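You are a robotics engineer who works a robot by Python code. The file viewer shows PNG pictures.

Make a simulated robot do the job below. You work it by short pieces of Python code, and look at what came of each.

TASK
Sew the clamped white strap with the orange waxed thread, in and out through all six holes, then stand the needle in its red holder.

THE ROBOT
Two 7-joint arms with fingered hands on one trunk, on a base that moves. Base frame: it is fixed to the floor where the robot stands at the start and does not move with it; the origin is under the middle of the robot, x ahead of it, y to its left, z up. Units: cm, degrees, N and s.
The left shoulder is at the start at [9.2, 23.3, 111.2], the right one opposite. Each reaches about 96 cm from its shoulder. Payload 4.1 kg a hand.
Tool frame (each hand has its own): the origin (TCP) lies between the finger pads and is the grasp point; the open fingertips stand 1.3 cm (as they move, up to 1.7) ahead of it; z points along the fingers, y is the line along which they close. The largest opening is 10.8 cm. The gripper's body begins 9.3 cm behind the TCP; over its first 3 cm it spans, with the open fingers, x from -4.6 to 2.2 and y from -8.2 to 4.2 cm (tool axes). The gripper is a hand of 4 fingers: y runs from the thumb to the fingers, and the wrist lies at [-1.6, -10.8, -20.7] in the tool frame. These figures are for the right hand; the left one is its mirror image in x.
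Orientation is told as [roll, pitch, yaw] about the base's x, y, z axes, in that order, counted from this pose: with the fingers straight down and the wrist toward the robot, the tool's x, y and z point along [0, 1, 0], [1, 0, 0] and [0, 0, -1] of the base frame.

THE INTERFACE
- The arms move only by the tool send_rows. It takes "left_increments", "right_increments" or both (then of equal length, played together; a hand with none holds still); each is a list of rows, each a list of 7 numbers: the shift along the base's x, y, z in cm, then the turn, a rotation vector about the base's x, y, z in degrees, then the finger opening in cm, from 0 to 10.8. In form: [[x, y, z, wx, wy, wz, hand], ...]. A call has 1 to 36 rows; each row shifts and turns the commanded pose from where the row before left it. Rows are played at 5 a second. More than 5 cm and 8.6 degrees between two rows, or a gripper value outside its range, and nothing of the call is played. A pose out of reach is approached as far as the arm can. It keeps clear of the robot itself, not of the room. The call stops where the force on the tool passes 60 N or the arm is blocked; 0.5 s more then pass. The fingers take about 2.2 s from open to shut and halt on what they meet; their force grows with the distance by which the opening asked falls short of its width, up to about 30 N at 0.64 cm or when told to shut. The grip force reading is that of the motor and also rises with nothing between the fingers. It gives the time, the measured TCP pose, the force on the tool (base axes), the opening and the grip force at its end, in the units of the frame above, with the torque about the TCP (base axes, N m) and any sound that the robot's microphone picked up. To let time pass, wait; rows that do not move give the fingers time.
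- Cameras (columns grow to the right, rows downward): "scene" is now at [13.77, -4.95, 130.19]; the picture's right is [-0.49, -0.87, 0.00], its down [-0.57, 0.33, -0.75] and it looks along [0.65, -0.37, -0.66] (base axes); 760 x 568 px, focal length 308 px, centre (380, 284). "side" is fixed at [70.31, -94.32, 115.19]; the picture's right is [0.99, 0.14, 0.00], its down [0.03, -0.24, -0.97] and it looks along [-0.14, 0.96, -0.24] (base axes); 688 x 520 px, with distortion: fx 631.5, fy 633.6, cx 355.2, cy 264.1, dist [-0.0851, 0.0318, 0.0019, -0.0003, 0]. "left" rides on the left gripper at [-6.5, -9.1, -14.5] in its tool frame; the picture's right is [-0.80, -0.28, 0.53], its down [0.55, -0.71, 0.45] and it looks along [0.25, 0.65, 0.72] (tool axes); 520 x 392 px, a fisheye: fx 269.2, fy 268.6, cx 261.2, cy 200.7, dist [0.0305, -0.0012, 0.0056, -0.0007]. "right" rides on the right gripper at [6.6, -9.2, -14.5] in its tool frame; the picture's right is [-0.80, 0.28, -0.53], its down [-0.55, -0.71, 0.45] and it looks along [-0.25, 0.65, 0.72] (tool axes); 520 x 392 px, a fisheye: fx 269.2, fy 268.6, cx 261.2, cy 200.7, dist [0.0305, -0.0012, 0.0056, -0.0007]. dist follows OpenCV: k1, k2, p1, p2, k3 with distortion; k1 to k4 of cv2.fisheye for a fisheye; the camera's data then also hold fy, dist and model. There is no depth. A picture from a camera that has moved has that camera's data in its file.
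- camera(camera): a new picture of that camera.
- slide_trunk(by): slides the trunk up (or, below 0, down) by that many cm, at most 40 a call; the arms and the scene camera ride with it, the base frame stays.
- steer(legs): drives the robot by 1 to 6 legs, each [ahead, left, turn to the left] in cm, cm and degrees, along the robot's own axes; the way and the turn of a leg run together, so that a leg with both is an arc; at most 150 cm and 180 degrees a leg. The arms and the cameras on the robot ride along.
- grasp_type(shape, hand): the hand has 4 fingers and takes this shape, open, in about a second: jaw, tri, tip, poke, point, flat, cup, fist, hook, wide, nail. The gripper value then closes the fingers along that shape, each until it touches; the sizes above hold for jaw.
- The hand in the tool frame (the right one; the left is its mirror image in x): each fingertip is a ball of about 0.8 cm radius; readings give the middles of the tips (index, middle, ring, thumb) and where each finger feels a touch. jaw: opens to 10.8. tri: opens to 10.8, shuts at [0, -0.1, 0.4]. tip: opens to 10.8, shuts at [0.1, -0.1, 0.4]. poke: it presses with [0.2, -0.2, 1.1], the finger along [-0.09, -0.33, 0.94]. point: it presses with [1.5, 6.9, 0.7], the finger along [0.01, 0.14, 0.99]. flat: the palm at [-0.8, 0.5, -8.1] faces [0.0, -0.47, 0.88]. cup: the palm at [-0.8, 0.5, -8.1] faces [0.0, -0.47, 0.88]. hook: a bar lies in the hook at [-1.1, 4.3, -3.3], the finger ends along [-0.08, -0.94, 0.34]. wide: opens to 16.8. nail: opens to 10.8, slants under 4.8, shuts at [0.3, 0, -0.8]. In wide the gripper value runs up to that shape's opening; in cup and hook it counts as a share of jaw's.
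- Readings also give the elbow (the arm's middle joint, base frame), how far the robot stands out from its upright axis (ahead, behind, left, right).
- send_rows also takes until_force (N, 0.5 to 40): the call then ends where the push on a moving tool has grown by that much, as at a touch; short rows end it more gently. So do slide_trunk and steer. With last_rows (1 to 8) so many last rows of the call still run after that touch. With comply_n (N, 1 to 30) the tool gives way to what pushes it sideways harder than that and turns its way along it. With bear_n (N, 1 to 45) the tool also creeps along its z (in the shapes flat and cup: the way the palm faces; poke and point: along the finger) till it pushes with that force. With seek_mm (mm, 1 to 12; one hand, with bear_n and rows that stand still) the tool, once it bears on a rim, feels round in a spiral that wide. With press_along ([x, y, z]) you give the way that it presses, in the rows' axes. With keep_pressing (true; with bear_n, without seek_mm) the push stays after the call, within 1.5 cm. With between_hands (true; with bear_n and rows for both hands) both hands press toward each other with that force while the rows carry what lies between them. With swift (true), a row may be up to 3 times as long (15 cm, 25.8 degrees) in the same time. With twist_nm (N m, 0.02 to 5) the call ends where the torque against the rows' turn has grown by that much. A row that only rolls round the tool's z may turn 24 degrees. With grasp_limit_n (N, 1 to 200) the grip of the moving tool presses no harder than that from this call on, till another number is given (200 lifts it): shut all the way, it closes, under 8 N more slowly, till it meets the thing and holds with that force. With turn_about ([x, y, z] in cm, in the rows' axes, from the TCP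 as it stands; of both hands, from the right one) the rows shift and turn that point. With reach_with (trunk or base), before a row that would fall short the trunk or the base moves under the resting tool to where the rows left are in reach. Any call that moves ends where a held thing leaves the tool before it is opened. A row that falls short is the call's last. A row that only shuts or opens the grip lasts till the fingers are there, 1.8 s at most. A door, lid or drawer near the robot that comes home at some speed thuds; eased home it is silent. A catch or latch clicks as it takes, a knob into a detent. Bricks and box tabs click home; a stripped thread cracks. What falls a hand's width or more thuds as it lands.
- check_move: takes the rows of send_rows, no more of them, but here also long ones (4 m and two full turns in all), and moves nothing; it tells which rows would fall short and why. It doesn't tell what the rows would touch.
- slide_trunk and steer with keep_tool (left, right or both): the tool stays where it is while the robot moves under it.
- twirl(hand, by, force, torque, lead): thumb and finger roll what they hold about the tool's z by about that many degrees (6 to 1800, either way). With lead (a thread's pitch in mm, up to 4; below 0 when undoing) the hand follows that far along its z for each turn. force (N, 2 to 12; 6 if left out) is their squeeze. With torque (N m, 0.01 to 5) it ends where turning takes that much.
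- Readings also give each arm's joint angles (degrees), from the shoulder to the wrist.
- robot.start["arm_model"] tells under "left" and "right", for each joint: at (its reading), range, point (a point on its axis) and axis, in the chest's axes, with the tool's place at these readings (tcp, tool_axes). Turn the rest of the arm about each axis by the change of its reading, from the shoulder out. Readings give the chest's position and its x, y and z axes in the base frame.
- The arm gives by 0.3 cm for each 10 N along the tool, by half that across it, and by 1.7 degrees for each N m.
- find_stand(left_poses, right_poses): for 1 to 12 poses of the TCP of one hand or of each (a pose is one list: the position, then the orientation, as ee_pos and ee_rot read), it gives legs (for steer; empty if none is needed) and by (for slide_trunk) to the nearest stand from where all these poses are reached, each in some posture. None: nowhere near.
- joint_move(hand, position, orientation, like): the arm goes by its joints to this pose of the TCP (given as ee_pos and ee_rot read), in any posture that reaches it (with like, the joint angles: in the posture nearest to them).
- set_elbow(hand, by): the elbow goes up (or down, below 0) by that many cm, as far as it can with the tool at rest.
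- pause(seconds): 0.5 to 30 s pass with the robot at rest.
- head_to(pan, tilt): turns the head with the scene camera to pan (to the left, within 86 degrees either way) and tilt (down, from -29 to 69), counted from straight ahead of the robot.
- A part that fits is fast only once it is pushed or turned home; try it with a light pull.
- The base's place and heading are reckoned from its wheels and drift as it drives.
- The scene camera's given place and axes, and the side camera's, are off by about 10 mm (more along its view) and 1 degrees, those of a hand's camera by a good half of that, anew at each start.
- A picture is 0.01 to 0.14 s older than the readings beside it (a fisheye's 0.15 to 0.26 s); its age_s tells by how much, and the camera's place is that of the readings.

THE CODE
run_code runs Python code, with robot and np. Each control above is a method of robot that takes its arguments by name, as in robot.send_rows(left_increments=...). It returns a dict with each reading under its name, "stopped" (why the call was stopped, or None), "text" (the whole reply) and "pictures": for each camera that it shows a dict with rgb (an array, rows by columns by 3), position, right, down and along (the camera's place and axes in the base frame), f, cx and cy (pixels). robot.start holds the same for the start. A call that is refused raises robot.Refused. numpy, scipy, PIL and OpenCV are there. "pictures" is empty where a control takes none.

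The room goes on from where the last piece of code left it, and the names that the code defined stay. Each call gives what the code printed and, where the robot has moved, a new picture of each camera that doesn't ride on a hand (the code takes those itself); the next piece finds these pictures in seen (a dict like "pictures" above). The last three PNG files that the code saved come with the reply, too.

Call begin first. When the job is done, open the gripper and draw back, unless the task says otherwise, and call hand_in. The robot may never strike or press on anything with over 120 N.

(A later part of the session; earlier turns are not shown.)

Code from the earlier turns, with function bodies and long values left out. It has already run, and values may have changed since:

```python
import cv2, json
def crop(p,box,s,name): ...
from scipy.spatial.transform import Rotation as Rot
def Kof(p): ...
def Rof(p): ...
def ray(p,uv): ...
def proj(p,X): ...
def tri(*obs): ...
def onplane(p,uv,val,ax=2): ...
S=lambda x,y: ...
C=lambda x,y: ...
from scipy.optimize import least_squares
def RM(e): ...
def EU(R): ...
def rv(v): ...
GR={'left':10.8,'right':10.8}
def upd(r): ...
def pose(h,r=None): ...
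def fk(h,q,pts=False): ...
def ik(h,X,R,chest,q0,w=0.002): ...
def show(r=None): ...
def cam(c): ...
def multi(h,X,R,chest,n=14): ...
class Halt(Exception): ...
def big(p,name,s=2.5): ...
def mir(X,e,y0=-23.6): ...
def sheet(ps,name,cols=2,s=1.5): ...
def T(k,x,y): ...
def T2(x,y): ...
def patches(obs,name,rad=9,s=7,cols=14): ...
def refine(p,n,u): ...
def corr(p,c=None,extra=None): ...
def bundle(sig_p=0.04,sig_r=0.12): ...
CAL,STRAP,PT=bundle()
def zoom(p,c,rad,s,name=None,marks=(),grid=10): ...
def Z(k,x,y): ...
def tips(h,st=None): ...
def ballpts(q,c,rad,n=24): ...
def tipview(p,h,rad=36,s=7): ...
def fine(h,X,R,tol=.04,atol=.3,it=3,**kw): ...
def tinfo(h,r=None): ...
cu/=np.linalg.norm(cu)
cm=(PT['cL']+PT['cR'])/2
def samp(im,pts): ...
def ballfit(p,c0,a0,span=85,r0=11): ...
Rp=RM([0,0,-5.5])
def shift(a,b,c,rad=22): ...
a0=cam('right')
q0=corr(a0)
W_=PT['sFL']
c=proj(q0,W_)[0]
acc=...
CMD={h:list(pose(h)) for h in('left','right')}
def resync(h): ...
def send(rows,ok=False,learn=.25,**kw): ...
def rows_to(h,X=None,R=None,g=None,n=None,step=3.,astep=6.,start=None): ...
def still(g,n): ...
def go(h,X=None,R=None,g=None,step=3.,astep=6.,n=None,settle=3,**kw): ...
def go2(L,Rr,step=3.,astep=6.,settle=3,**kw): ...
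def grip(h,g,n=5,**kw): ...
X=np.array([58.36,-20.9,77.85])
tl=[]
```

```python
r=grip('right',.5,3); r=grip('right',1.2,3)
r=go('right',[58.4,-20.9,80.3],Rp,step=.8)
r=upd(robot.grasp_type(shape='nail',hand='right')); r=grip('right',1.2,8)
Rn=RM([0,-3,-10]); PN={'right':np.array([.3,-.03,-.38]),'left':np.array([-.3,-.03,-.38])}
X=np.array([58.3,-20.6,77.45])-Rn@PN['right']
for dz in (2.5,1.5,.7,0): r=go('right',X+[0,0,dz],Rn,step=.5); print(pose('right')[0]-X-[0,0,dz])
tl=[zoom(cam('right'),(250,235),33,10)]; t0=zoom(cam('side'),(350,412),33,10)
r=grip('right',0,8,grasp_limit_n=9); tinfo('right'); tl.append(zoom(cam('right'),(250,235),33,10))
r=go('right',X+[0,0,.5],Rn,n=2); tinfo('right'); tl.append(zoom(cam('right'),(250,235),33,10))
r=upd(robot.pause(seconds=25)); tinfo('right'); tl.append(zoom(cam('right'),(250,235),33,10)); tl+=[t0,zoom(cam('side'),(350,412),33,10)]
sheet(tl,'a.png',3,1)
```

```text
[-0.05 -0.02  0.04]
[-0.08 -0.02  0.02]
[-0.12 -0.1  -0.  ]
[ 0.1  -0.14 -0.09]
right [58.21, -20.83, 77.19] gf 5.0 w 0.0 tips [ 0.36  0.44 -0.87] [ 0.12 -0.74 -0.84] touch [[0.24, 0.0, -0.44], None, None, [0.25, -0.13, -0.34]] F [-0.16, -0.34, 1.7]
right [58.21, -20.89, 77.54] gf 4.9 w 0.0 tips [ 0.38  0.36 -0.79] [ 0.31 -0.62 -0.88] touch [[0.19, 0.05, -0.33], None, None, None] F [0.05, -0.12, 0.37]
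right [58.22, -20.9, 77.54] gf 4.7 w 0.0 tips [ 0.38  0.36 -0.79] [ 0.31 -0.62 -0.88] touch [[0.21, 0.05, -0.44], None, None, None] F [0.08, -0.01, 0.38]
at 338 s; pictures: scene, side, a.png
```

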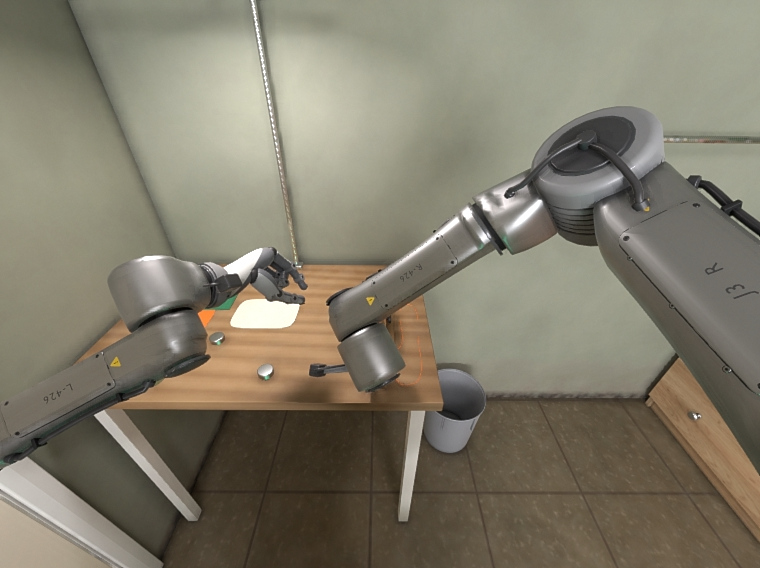

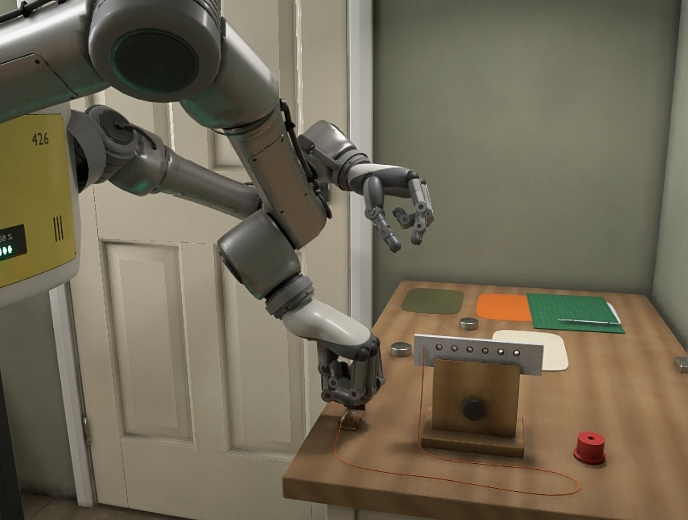

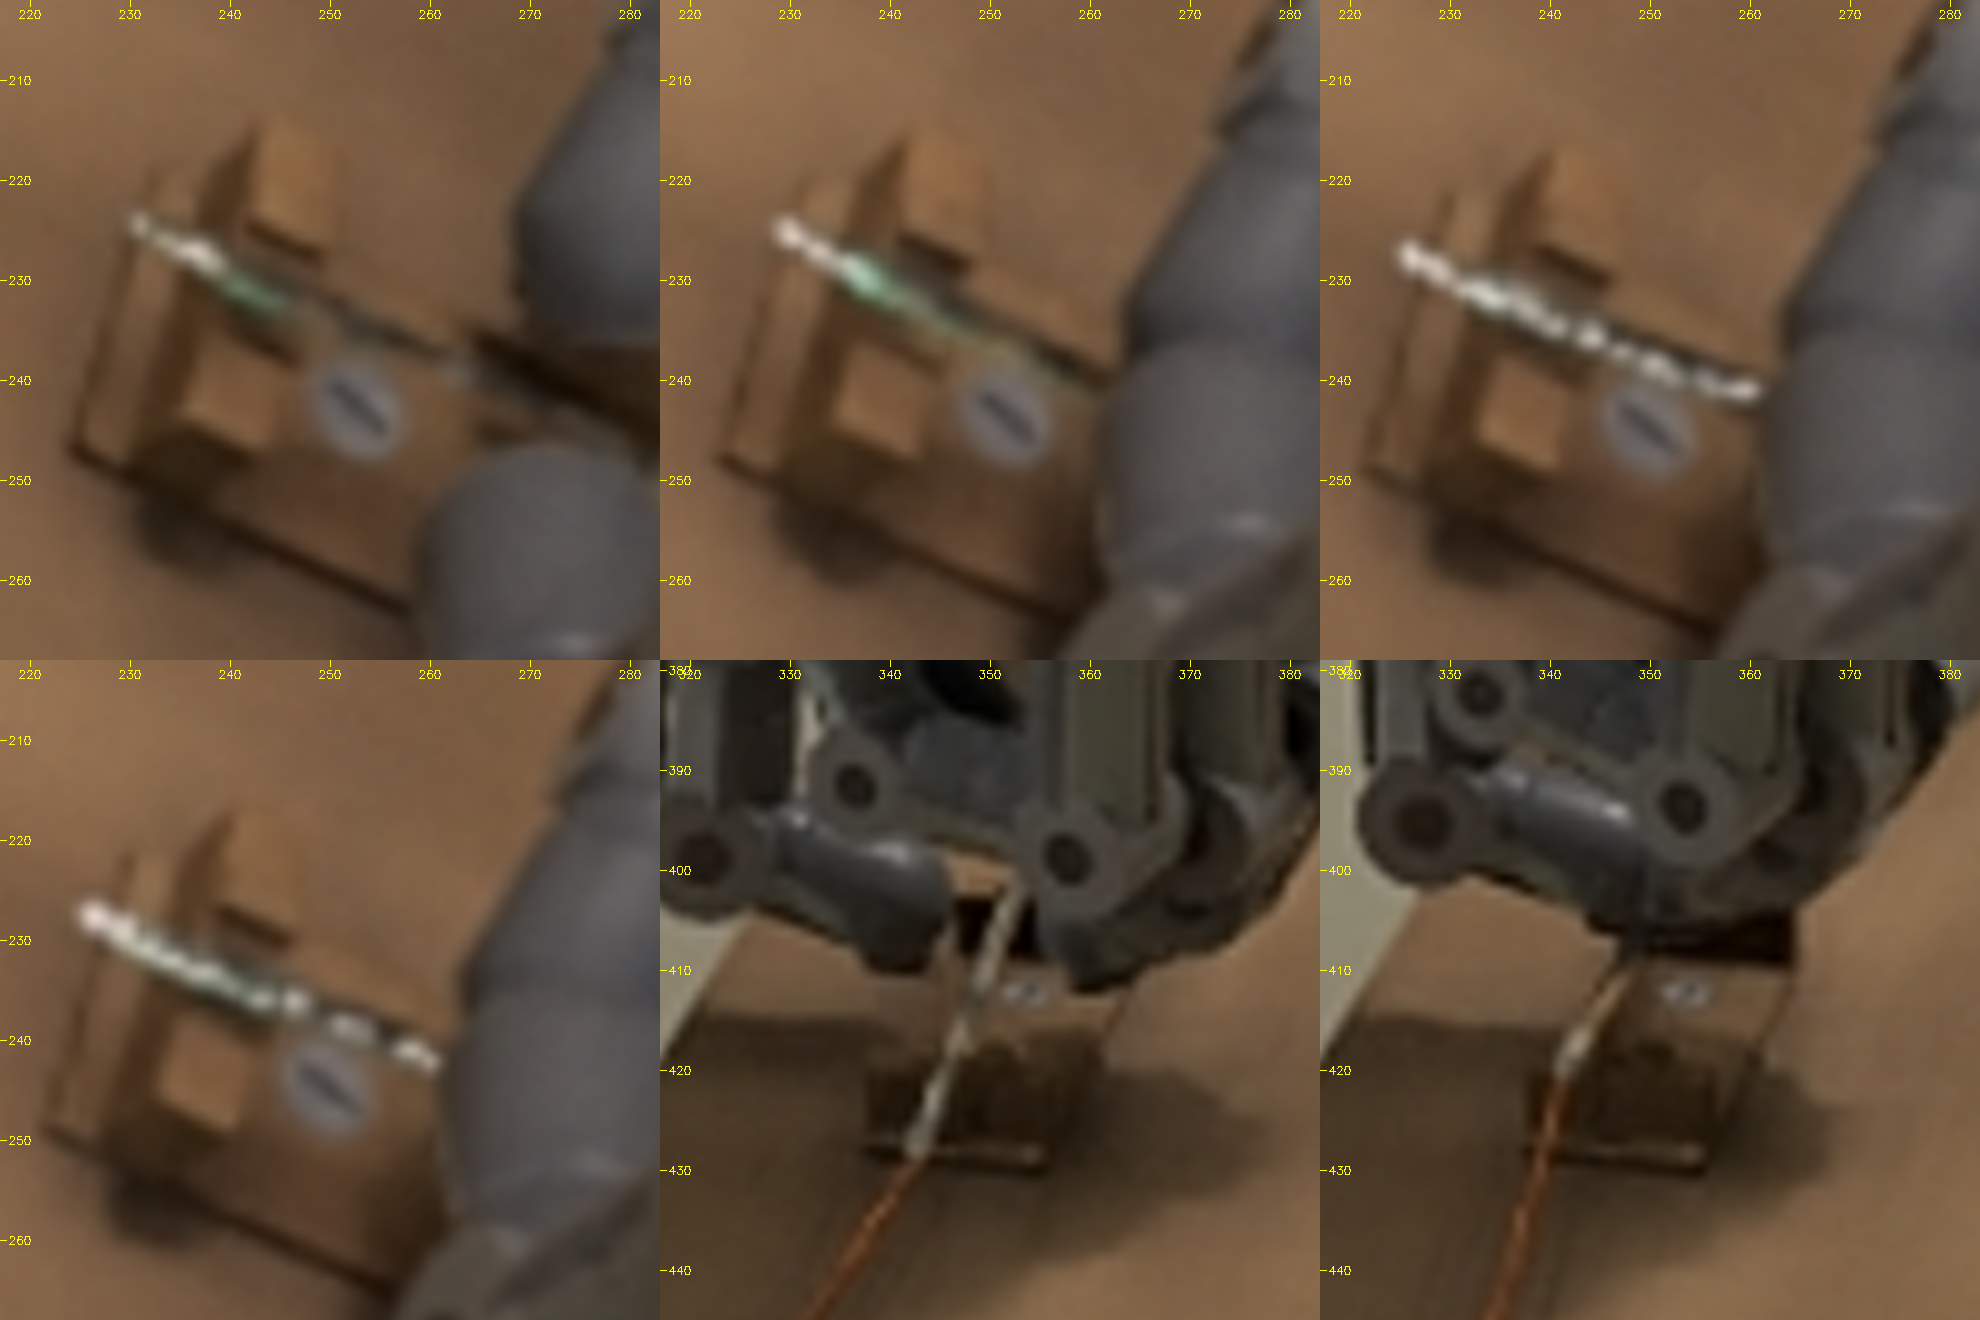

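```python
r=go('right',X+[0,0,1.4],Rn,n=3); tinfo('right'); tl=[zoom(cam('right'),(245,235),33,10)]
r=upd(robot.pause(seconds=30)); tinfo('right'); a=cam('right'); l=cam('left'); s_=cam('side'); tl+=[zoom(a,(245,235),33,10),zoom(s_,(350,405),33,10),zoom(l,(385,355),41,8)]
sheet(tl,'a.png',2,1)
```

```text
right [58.33, -20.79, 78.53] gf 5.3 w 0.0 tips [ 0.38  0.36 -0.79] [ 0.31 -0.62 -0.88] touch [[0.24, 0.04, -0.43], None, None, None] F [-0.16, 0.06, -0.4]
right [58.33, -20.79, 78.52] gf 4.5 w 0.0 tips [ 0.38  0.36 -0.79] [ 0.31 -0.62 -0.88] touch None F [-0.04, -0.01, -0.08]
at 370 s; pictures: scene, side, a.png
```

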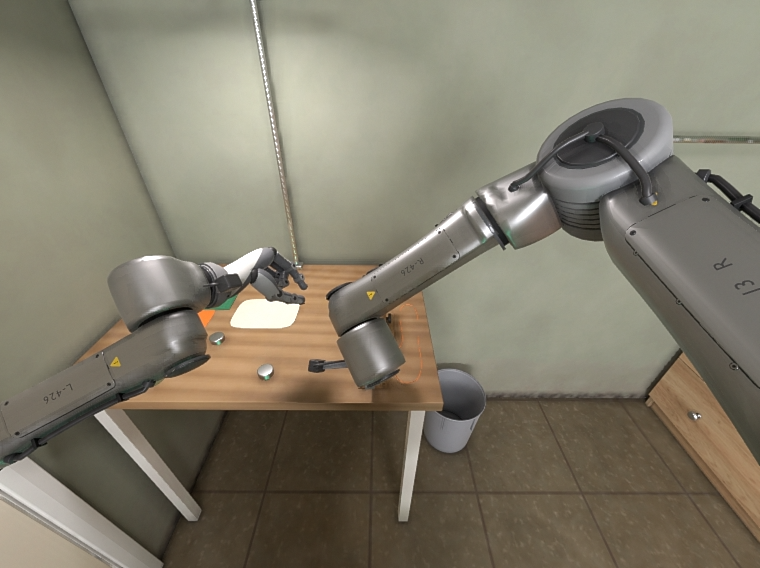

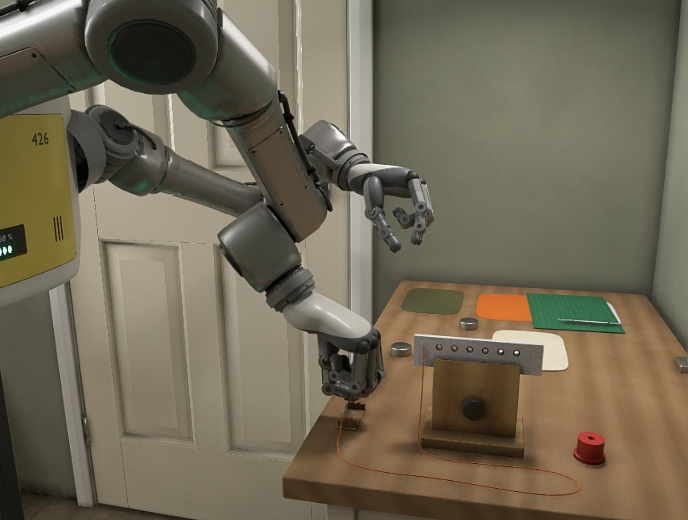

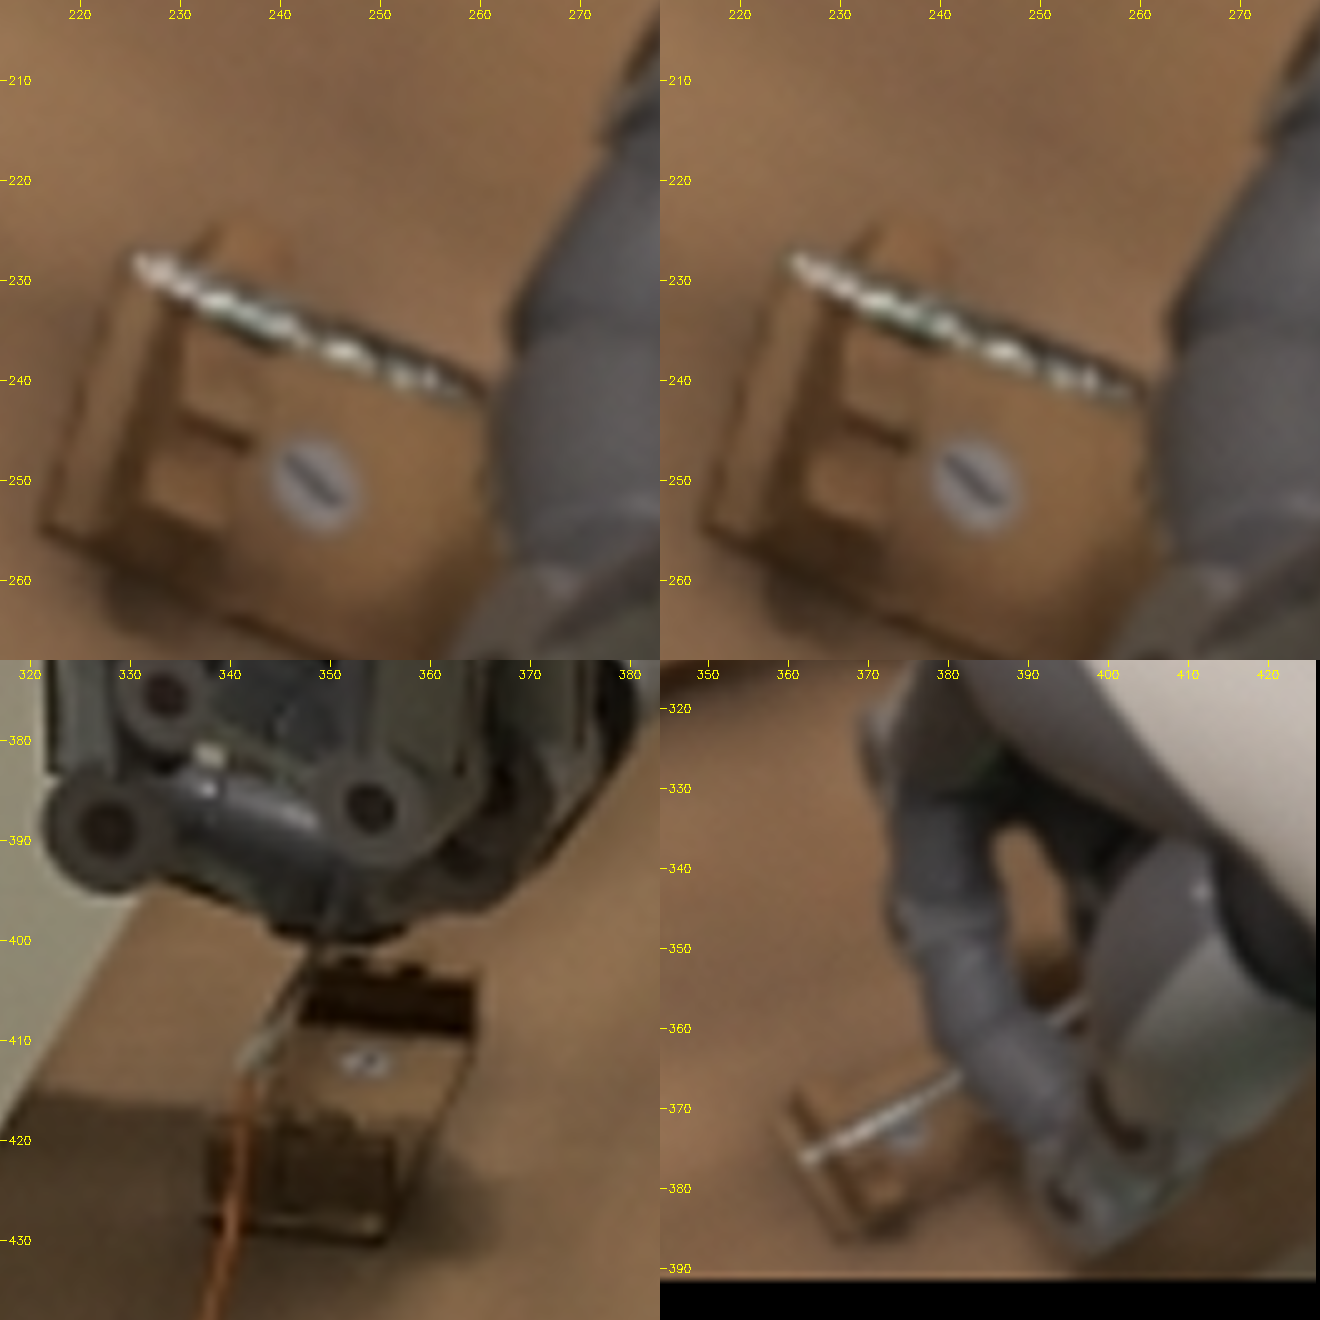

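```python
from scipy.ndimage import map_coordinates as mc, gaussian_filter1d as g1
LN_=8.35
def camN(c,n=3):
    ps=[cam(c) for _ in range(n)]; p=ps[-1]; p['rgb']=np.mean([x['rgb'].astype(np.float32) for x in ps],0).round().astype(np.uint8); return p
def dmap(p,k=15,sat=22.):
    im=p['rgb']; bg=cv2.medianBlur(im,k).astype(np.float32); f=im.astype(np.float32)
    d=f-bg; lum=d.mean(2); ch=d-lum[...,None]; D=np.sqrt(lum**2+4*(ch**2).sum(2))/(bg.mean(2)+25)*125
    return np.tanh(D/sat)
def find2d(q,E,d,s0,s1,wa=6,wb=12,end=None):
    """line from needle coordinate s0 (near the fingers) to s1; returns two image points on it, the end point and a score"""
    A,B=proj(q,[E+d*s0,E+d*s1]); L=np.linalg.norm(B-A); t=(B-A)/L; n=np.array([-t[1],t[0]])
    w=.27*q['f']/np.linalg.norm(E+d*(s0+s1)/2-q['position']); D=dmap(q,int(w*3.4)//2*2+1)
    ts=np.linspace(0,.9,int(L)); os_=np.arange(-max(wa,wb)-9,max(wa,wb)+9.01,.25)
    G=A+ts[:,None,None]*(B-A)+os_[None,:,None]*n; S_=mc(D,[G[...,1],G[...,0]],order=1)
    ko=np.arange(-8,8.01,.25); ker=np.where(np.abs(ko)<=w/2,1.,0); ker/=ker.sum(); k2=np.where((np.abs(ko)>=w/2+1)&(np.abs(ko)<=w/2+3),1.,0); ker-=k2/k2.sum()
    Rr=np.array([np.convolve(x,ker,'same') for x in S_]); best=(-9,0,0); ii=np.arange(len(ts))
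    for oa in np.arange(-wa,wa+.01,.25):
        ob=np.arange(-wb,wb+.01,.25); idx=np.round((oa+(ob[:,None]-oa)*ts-os_[0])/.25).astype(int); sc=Rr[ii,idx].mean(1); j=sc.argmax()
        if sc[j]>best[0]: best=(sc[j],oa,ob[j])
    A2=A+n*best[1]; B2=B+n*best[2]; t=(B2-A2)/np.linalg.norm(B2-A2); n=np.array([-t[1],t[0]]); e=None
    if end:
        tt=np.arange(-max(14,.35*L),max(14,.35*L),.25); G=B2+tt[:,None,None]*t+ko[None,:,None]*n
        pr=mc(D,[G[...,1],G[...,0]],order=1)@ker; thr=.4*best[0]; cs=np.cumsum(pr-thr); e=B2+t*tt[cs.argmax()]
    return A2,B2,e,best[0]
def fit3d(obs,E,d,pin,spin=.12,sang=8.):
    u=np.cross(d,[.3,.5,.8]); u/=np.linalg.norm(u); v=np.cross(d,u); sp=np.dot(pin-E,d); P0=E+d*sp
    def ln(x):
        dd=d+u*x[2]+v*x[3]; dd/=np.linalg.norm(dd); return P0+u*x[0]+v*x[1]-dd*(sp+x[4]),dd
    def f(x):
        E_,d_=ln(x); res=list(np.cross(pin-E_,d_)/spin)+[x[2]/np.radians(sang),x[3]/np.radians(sang),x[4]/.6]
        for q,A,B,e,se in obs:
            sg=.45*q['f']/269/np.linalg.norm(pin-q['position'])*np.linalg.norm(pin-q['position'])*269/q['f']
            for pt in (A,B):
                o,rd=ray(q,pt); nn=np.cross(rd,d_); nn/=np.linalg.norm(nn); dist=np.linalg.norm(pin-o)
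                res.append(np.dot(E_-o,nn)/np.hypot(.4*dist/q['f'],.03))
            if e is not None:
                t=(B-A)/np.linalg.norm(B-A); res.append(np.dot(proj(q,E_+d_*se)[0]-e,t)/1.5)
        return np.array(res)
    s=least_squares(f,np.zeros(5),loss='soft_l1',f_scale=2); E_,d_=ln(s.x); cov=np.linalg.inv(s.jac.T@s.jac)
    return E_,d_,s.fun,cov
ND={}
def needle(st=None):
    p,R=pose(ND['h'],st) if st else CMD[ND['h']]; return p+R@ND['E'],R@ND['d']
def setneedle(h,E,d,pr=None):
    p,R=pr or CMD[h]; ND.update(h=h,E=R.T@(E-p),d=R.T@d)
def ndinfo():
    h=ND['h']; s=np.dot(PN[h]-ND['E'],ND['d']); sg=np.sign(ND['d'][0]); d=ND['d']*sg
    print('needle in',h,'s=%.2f'%s,'pinch',ND['E']+ND['d']*s,'dir',ND['d'],'slopes y %.1f z %.1f'%(np.degrees(np.arctan2(d[1],d[0])),np.degrees(np.arctan2(d[2],d[0]))))
def handcam(c,n=3,wcmd=.6):
    p=camN(c,n); q=corr(p)
    if c in CMD:
        dp=CMD[c][0]-pose(c)[0]
        if np.linalg.norm(dp)<.35: q['position']=q['position']+wcmd*dp
    return q
def measure(spec,name='a.png',store=True,wa=6,wb=14,extra=(),pics=None,sc=7):
    """spec: list of (camera,s0,s1,end)"""
    h=ND['h']; p,R=CMD[h]; p=.6*p+.4*pose(h)[0]; R=pose(h)[1]; E=p+R@ND['E']; d=R@ND['d']; pin=p+R@PN[h]; obs=[]; Q=pics or {}
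    for c,s0,s1,end in spec:
        if c not in Q: Q[c]=handcam(c)
        q=Q[c]; k=min(1,q['f']/np.linalg.norm(pin-q['position'])/15.)
        A,B,e,scr=find2d(q,E,d,s0,s1,max(3,wa*k),max(4,wb*k),end); print(c,'score %.2f'%scr,A,B,e); obs.append((q,A,B,e,s1))
    E2,d2,res,cov=fit3d(obs,E,d,pin); print('res',res)
    tl=[]
    for c,q in Q.items():
        m=proj(q,[E2+d2*s for s in np.r_[0:8.01:1,LN_]]); ctr=(m[0]+m[-1])/2; rad=int(max(30,np.abs(m[0]-m[-1]).max()/2+10))
        tl.append(zoom(q,ctr,rad,330/rad,marks=list(m)+[x for pt in extra for x in proj(q,pt)]))
    if name: sheet(tl,name,3,1)
    if store: setneedle(h,E2,d2,(p,R)); ndinfo()
    ND['pics']=Q
    return E2,d2
d0=np.array([1,-.07,.15]); d0/=np.linalg.norm(d0); ND.update(h='right',d=d0,E=PN['right']-5.1*d0)
r=upd(robot.grasp_type(shape='nail',hand='left')); r=grip('left',1.3,8)
r=go('left',[60,-10,86],RM([-7,-40,-4.7]),step=1.5,astep=3); show()
E,d=measure([('right',6.3,LN_,True),('left',6.2,LN_,True),('side',4.0,0.3,False)]); print(E,d)
```

```text
t 377.2 stopped None
  left [60.07, -10.02, 85.76] [-7.2, -39.8, -4.4] F [-0.9, 0.4, -0.4] w 1.37 gf 0.2 nail q [23.3, 40.6, -52.3, 132.7, -26.3, -73.5, 74.3] elb [28.33, 24.72, 81.99]
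  right [58.33, -20.78, 78.52] [0.2, -2.9, -10.1] F [0.0, -0.7, 0.0] w 0.0 gf 5.0 nail q [109.1, 23.6, -112.2, 102.3, -120.1, 63.2, -58.8] elb [45.2, -43.37, 122.84]
right score 0.55 [255.26 239.56] [224.51 228.06] [223.58 227.71]
left score 0.69 [416.   270.84] [392.98 287.58] [394.4  286.55]
side score 0.19 [348.1  398.08] [343.44 410.18] None
res [-0.66  0.16  2.02 -0.93 -0.25 -0.07  0.21  0.02 -1.08  0.52 -0.33  1.39  0.49 -0.16]
needle in right s=5.04 pinch [ 0.25 -0.27 -0.31] dir [ 0.98 -0.18  0.07] slopes y -10.4 z 4.3
[ 58.09 -25.56  79.2 ] [-0.    1.   -0.08]
at 377 s; pictures: scene, side, a.png
```

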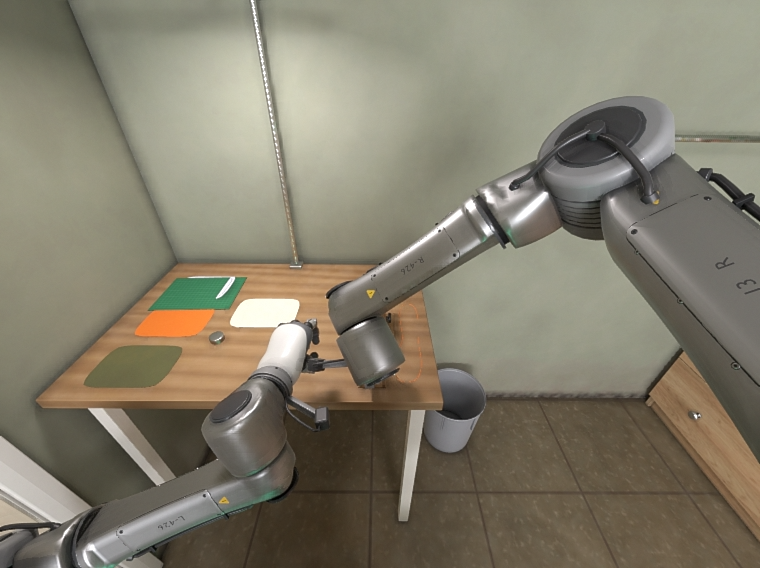

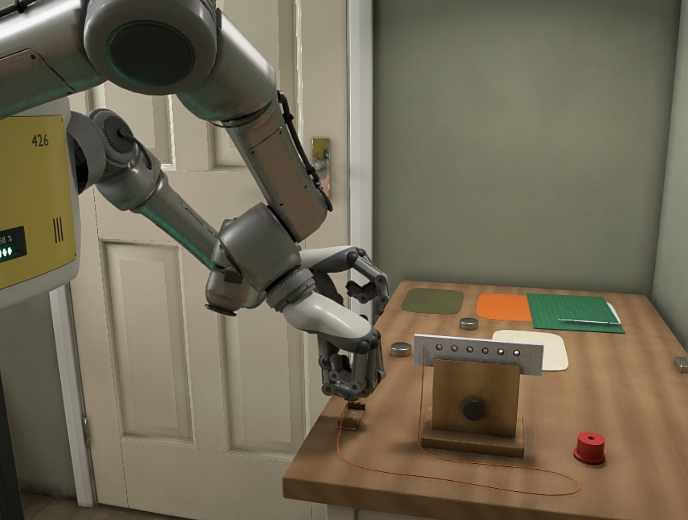

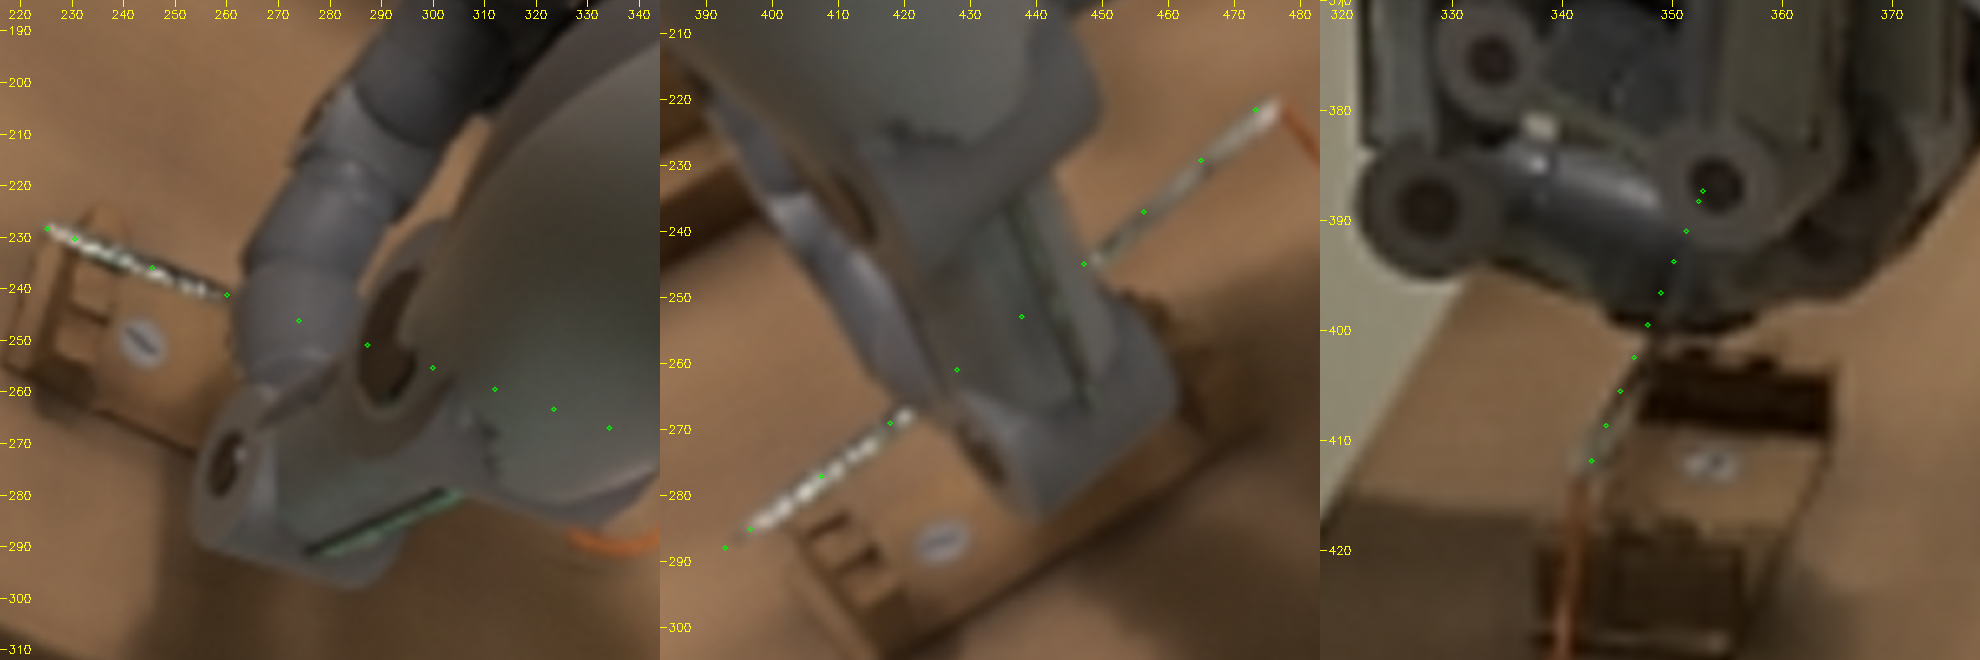

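```python
LN_=8.5
def align(a,b):
    a=a/np.linalg.norm(a); b=b/np.linalg.norm(b); w=np.cross(a,b); s=np.linalg.norm(w)
    return np.eye(3) if s<1e-9 else Rot.from_rotvec(w/s*np.arctan2(s,a@b)).as_matrix()
d0=np.array([1,-.13,.11]); d0/=np.linalg.norm(d0); ND.update(h='right',d=d0,E=np.array([.3,-.12,-.3])-5.2*d0)
CG=np.array([cm[0],cm[1],77.45])
E,d=needle(); Rn2=align(d,cu)@CMD['right'][1]; Et=CG+cu*(-26.3-CG[1])/cu[1]
X=Et-Rn2@ND['E']; print(X,EU(Rn2))
r=go('left',[60,-6,88],RM([-7,-40,-4.7]),step=1.5)
r=go('right',X+[0,0,.8],Rn2,n=3); r=go('right',X+[0,0,.1],Rn2,n=3); tinfo('right')
t0=zoom(cam('right'),(245,235),33,10); t1=zoom(cam('side'),(350,412),33,10)
sheet([t0,t1],'a.png',2,1)
```

```text
[ 58.47 -21.4   77.12] [  6.57  -2.26 -12.21]
right [58.45, -21.39, 77.29] gf 5.4 w 0.0 tips [ 0.38  0.36 -0.79] [ 0.31 -0.62 -0.88] touch None F [-0.05, 0.08, -0.19]
at 381 s; pictures: scene, side, a.png
```

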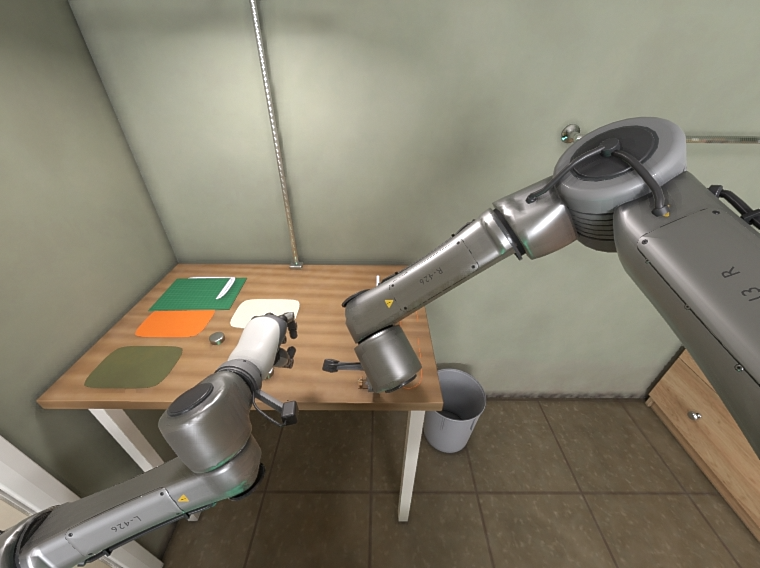

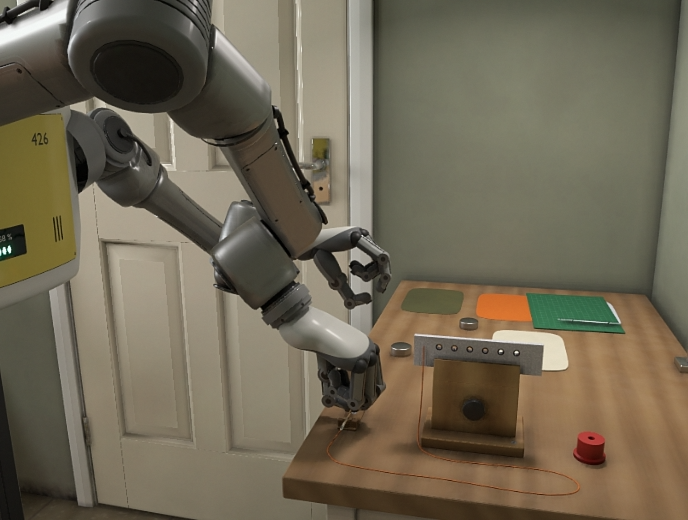

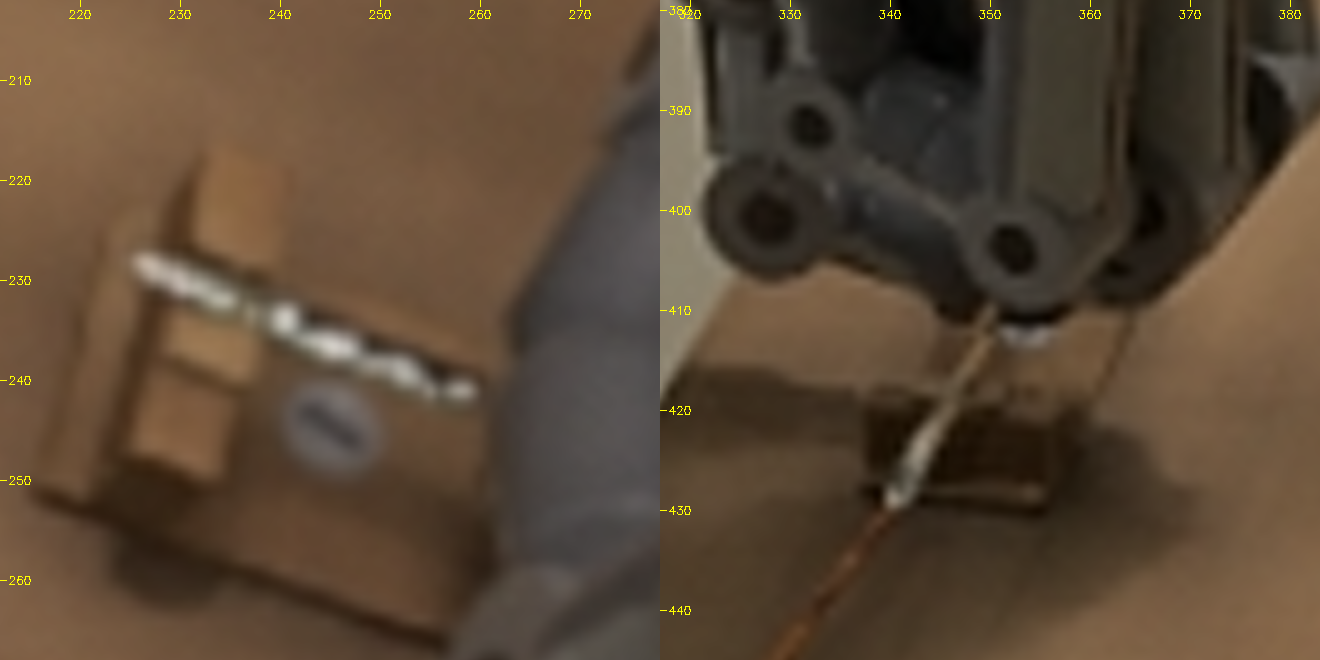

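```python
r=go('right',X+[0,0,-.03],Rn2,n=1); r=grip('right',.6,3); r=grip('right',1.3,3)
r=go('right',X+[0,0,4],Rn2,step=.8)
r=go('left',[60,0,97],RM([-30,-25,-4.7]),step=2,astep=4)
V2=[]
vr=[([60,-27,82],[7,10,-5]),([70,-27,92],[7,15,-5]),([74,-27,92],[7,-25,-5]),([70,-27,92],[10,-50,-5]),([70,-28,93],[50,-25,-5]),([70,-28,94],[88,0,-5]),([76,-28,94],[80,0,20]),([76,-28,93],[40,10,35]),([68,-29,92],[5,10,35]),([62,-29,86],[0,0,20])]
for X_,e in vr:
    c=robot.check_move(right_increments=rows_to('right',X_,RM(e),step=2,astep=5))
    if 'every row' not in c['text']: print('skip',X_,e,c['text'][:300]); continue
    if X_[0]>64 and CMD['right'][0][2]<88: r=go('right',[61,-28,93],None,step=2,settle=0)
    r=go('right',X_,RM(e),step=2,astep=5,settle=5); q=handcam('right',2,0); p=camN('right',2); p['dcmd']=CMD['right'][0]-pose('right')[0]; V2.append(p); print(X_,e,p['dcmd'],r['right_joint angles'],r['right_elbow'])
sheet(V2,'a.png',4,.9)
```

```text
[60, -27, 82] [7, 10, -5] [-0.08 -0.13  0.02] [107.6, 41.1, -113.7, 99.9, -103.3, 44.3, -86.6] [42.49, -54.58, 124.56]
[70, -27, 92] [7, 15, -5] [-0.06 -0.11 -0.02] [106.3, 40.7, -105.5, 74.4, -76.0, 54.1, -123.7] [42.65, -54.56, 124.55]
[74, -27, 92] [7, -25, -5] [ 0.1  -0.04  0.11] [113.0, 37.9, -112.6, 98.5, -141.3, 53.5, -61.7] [42.23, -51.67, 127.71]
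[70, -27, 92] [10, -50, -5] [0.04 0.02 0.01] [122.8, 16.6, -136.9, 113.7, -163.8, 84.0, -14.6] [42.37, -37.16, 129.26]
skip [70, -28, 93] [50, -25, -5] right hand would fall short: row 3, 4, 5, 6, 7, 8, 9, 10 (row 3: joint 3, 5 at its end (1 is at the shoulder); short by 0.2 cm and 4.0 degrees; another posture of the arm reaches the last pose; with reach_with the robot looks for a place from which the rows are in reach)
right fingertips at the last
skip [70, -28, 94] [88, 0, -5] right hand would fall short: row 3, 4, 5, 6, 7, 8, 9, 10, 11, 12, 13, 14, 15, 16, 17, 18, 19 (row 3: joint 3, 5 at its end (1 is at the shoulder); short by 0.2 cm and 5.0 degrees; another posture of the arm reaches the last pose; with reach_with the robot looks for a place from which the rows are in
skip [76, -28, 94] [80, 0, 20] right hand would fall short: row 3, 4, 5, 6, 7, 8, 9, 10, 11, 12, 13, 14, 15, 16, 17, 18, 19, 20 (row 3: joint 3, 5 at its end (1 is at the shoulder); short by 0.3 cm and 4.0 degrees; another posture of the arm reaches the last pose; with reach_with the robot looks for a place from which the rows ar
skip [76, -28, 93] [40, 10, 35] right hand would fall short: row 3, 4, 5, 6 (row 3: joint 3, 5 at its end (1 is at the shoulder); short by 0.4 cm and 3.0 degrees; another posture of the arm reaches the last pose; with reach_with the robot looks for a place from which the rows are in reach)
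right fingertips at the last pose, as now
skip [68, -29, 92] [5, 10, 35] right hand would fall short: row 5 (row 5: joint 3, 5 at its end (1 is at the shoulder); short by 0.4 cm and 5.0 degrees; another posture of the arm reaches the last pose; with reach_with the robot looks for a place from which the rows are in reach)
right fingertips at the last pose, as now bent (ba
[62, -29, 86] [0, 0, 20] [ 0.02  0.   -0.08] [131.5, 27.2, -143.1, 104.0, -126.8, 11.6, -67.8] [38.17, -42.56, 135.96]
at 403 s; pictures: scene, side, a.png
```

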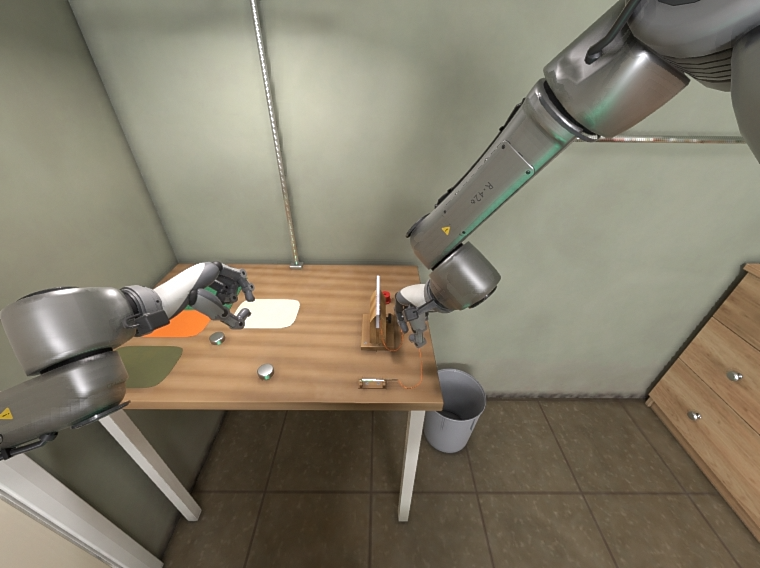

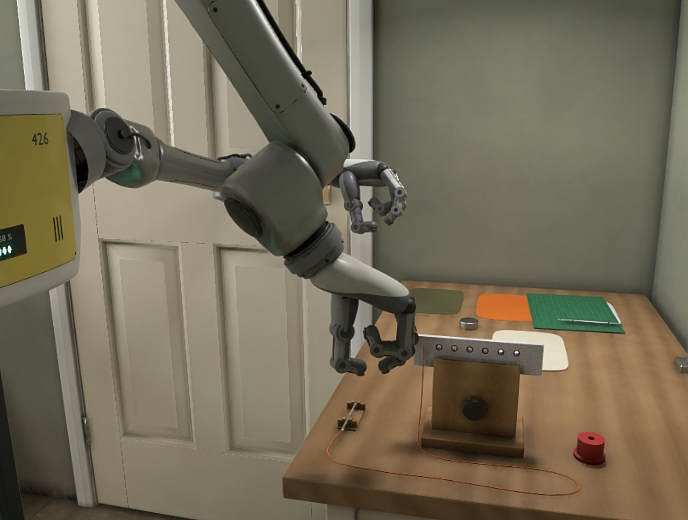

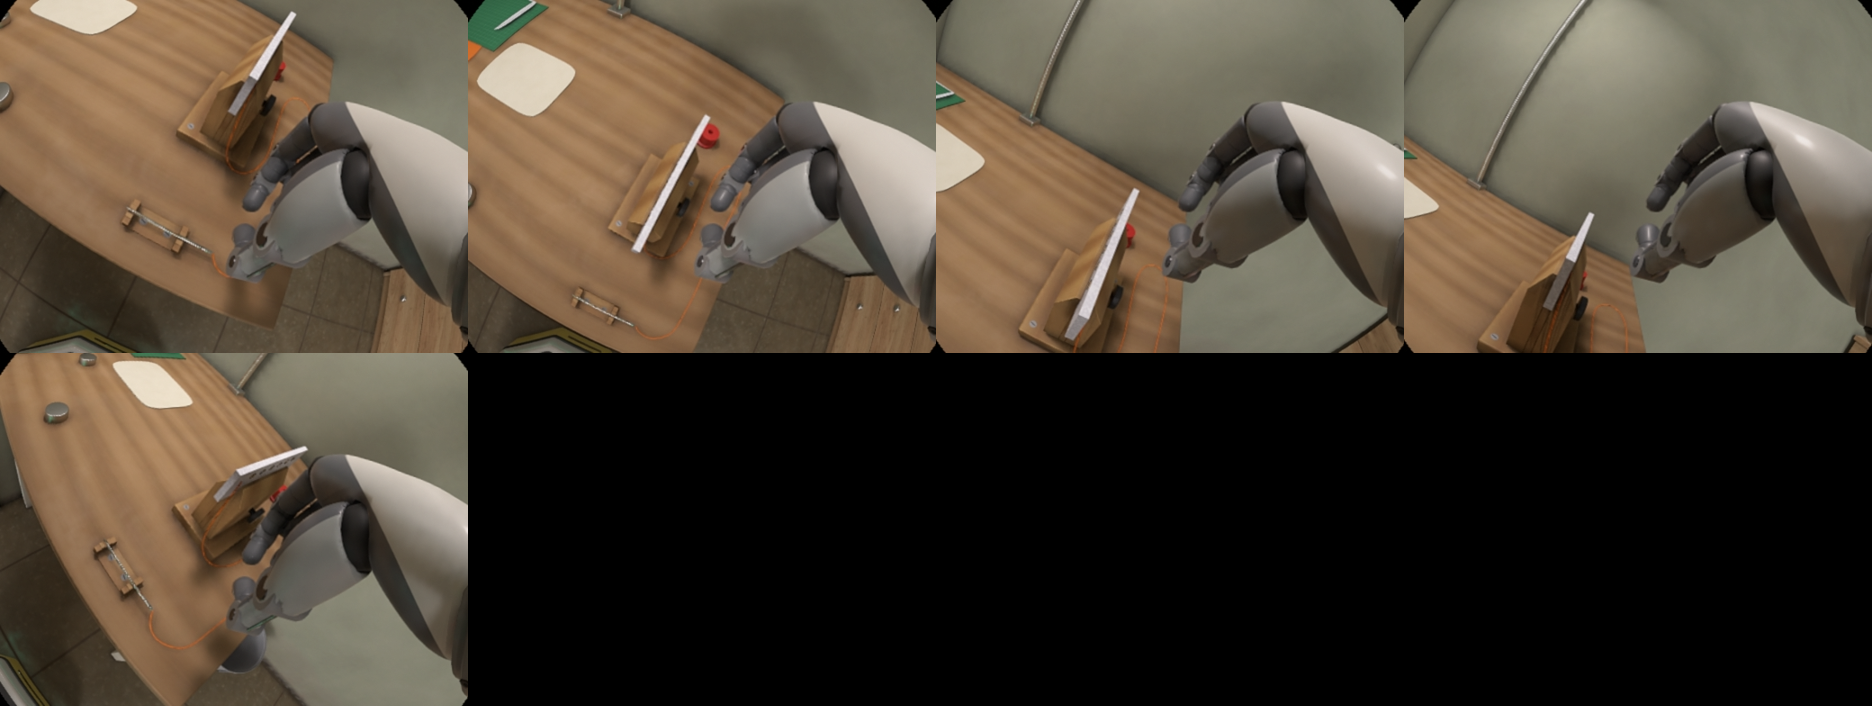

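```python
r=go('right',[60,-36,95],RM([10,-5,5]),step=2,astep=4)
def W(x,y,z): return np.array([x,y,z],float)
poses=[('hi1',W(69,-26,87),[7,8,-5]),('hi6',W(78,-27,87),[7,8,-5]),('lo1',W(69,-26,87),[7,-45,-5]),('lo6',W(78,-27,87),[7,-45,-5]),('p1hi far side',W(70,-10,98),[7,15,-5]),('p1lo',W(70,-10,98),[7,-55,-5]),('p2 H',W(70,-8,100),[90,0,-10]),('p2 M',W(70,-38,100),[90,0,-10]),('pull',W(70,-88,95),[7,0,-5]),('pull lo',W(70,-88,95),[7,-40,-5]),('cradle',W(58,-25,77),[7,0,-12])]
def ikW(h,X,R,q0,cz=109.3,bx=1.6):
    Rb=rv([0,0,-4.2]); return ik(h,Rb.T@(X-[bx,-19,0]),Rb.T@R,np.array([0,0,cz]),q0)
for cz in (109.3,119):
  for fam,q0 in (('A',[45,45,-50,115,30,-65,75]),('B',[45,50,-35,110,-130,55,-115])):
    print(cz,fam)
    for n,X_,e in poses:
        q_,er=ikW('right',X_,RM(e),np.array(q0,float),cz); el=rv([0,0,-4.2])@fk('right',q_,True)[2][3]+[1.6,-19,cz]
        print('   %-14s'%n,np.round(q_),'err %.1f'%er,'elbow',np.round(el))
```

```text
109.3 A
   hi1            [ 84.  42. -83. 104.  60. -70.  91.] err 0.0 elbow [ 44. -59. 112.]
   hi6            [ 83.  34. -79.  82.  64. -66.  74.] err 0.0 elbow [ 45. -54. 110.]
   lo1            [ 32.  19. -49. 107. -33. -66.  70.] err 0.0 elbow [ 29. -53.  79.]
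   lo6            [ 41.  20. -49.  92. -28. -57.  77.] err 0.0 elbow [ 34. -53.  84.]
   p1hi far side  [104.  22. -84.  80.  86. -73.  85.] err 0.0 elbow [ 46. -43. 122.]
   p1lo           [ 52.   5. -59.  94. -38. -78.  77.] err 0.0 elbow [ 39. -41.  87.]
   p2 H           [ 39.   7. -37. 101.  13. -34. 109.] err 0.0 elbow [ 33. -45.  81.]
   p2 M           [ 29.  40. -16. 111.  70. -31.  76.] err 0.0 elbow [ 26. -67.  85.]
   pull           [ 61.  70. -38.  53.  87. -67.  -5.] err 0.0 elbow [ 29. -76. 110.]
   pull lo        [ 22.  61.   6.  82.  73. -36.  -9.] err 0.0 elbow [ 18. -77.  94.]
   cradle         [ 66.  39. -86. 122.  29. -87. 113.] err 0.0 elbow [ 41. -60. 100.]
109.3 B
   hi1            [  94.   41.  -90.   82. -102.   59. -110.] err 0.0 elbow [ 44. -57. 118.]
   hi6            [  91.   33.  -87.   58.  -95.   57. -129.] err 0.0 elbow [ 46. -52. 115.]
   lo1            [ 113.   20. -129.  111. -163.   84.  -26.] err 0.0 elbow [ 45. -40. 125.]
   lo6            [ 113.   18. -134.   94. -164.   69.  -25.] err 0.0 elbow [ 45. -39. 124.]
   p1hi far side  [ 106.   20.  -87.   54.  -84.   71. -119.] err 0.0 elbow [ 46. -41. 122.]
   p1lo           [ 125.    6. -119.   96. -149.   85.  -35.] err 0.0 elbow [ 40. -29. 129.]
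   p2 H           [  42.   13.  -25.   90. -137.   29.  -98.] err 0.0 elbow [ 36. -49.  84.]
   p2 M           [  29.   31.   -6.   88.  -84.   40. -143.] err 0.0 elbow [ 27. -62.  83.]
   pull           [  60.   82.  -56.   61.  -90.   51. -172.] err 9.1 elbow [ 23. -79. 113.]
   pull lo        [  85.   88. -112.   61. -136.  -23. -105.] err 0.0 elbow [ 22. -78. 119.]
   cradle         [  92.   37.  -99.  108. -131.   67.  -65.] err 0.0 elbow [ 45. -55. 116.]
119 A
   hi1            [ 71.  37. -80.  99.  48. -69.  89.] err 0.0 elbow [ 43. -58. 112.]
   hi6            [ 72.  29. -75.  77.  53. -64.  73.] err 0.0 elbow [ 44. -53. 112.]
   lo1            [ 29.  22. -57.  96. -43. -59.  87.] err 0.0 elbow [ 27. -55.  88.]
   lo6            [ 36.  17. -50.  80. -42. -48.  89.] err 0.0 elbow [ 31. -52.  90.]
   p1hi far side  [ 95.  20. -85.  81.  75. -70.  89.] err 0.0 elbow [ 47. -43. 124.]
   p1lo           [ 45.   5. -63.  86. -48. -72.  87.] err 0.0 elbow [ 35. -42.  92.]
   p2 H           [ 31.   6. -38.  93.  12. -22. 103.] err 0.0 elbow [ 29. -45.  88.]
   p2 M           [ 25.  41. -23. 105.  84. -20.  58.] err 0.0 elbow [ 23. -67.  94.]
   pull           [ 51.  65. -32.  53.  83. -61.  -7.] err 0.0 elbow [ 29. -75. 114.]
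   pull lo        [ 19.  57.   2.  76.  80. -28. -20.] err 0.0 elbow [ 17. -75. 101.]
   cradle         [ 44.  30. -74. 111.  12. -86.  97.] err 0.0 elbow [ 34. -58.  96.]
119 B
   hi1            [  86.   37.  -91.   79. -111.   54. -106.] err 0.0 elbow [ 45. -56. 121.]
   hi6            [  84.   29.  -90.   54.  -99.   50. -128.] err 0.0 elbow [ 46. -51. 119.]
   lo1            [  14.    9.  -10.  101. -164.   31. -172.] err 7.9 elbow [ 19. -49.  83.]
   lo6            [ 104.    6. -144.   84. -164.   70.  -15.] err 0.0 elbow [ 46. -34. 126.]
   p1hi far side  [  98.   18.  -89.   56.  -90.   65. -116.] err 0.0 elbow [ 47. -41. 126.]
   p1lo           [ 117.   -3. -125.   89. -152.   88.  -29.] err 0.0 elbow [ 42. -26. 131.]
   p2 H           [  38.   14.  -34.   81. -124.   14. -112.] err 0.0 elbow [ 33. -50.  91.]
   p2 M           [  23.   20.    1.   80.  -83.   46. -161.] err 0.0 elbow [ 24. -56.  87.]
   pull           [  55.   79.  -61.   61.  -90.   41. -172.] err 9.0 elbow [ 23. -78. 120.]
   pull lo        [  66.   81. -100.   54. -126.  -28. -117.] err 0.0 elbow [ 24. -78. 122.]
   cradle         [  75.   34.  -93.  101. -144.   70.  -69.] err 0.0 elbow [ 44. -56. 114.]
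at 404 s; pictures: scene, side
```

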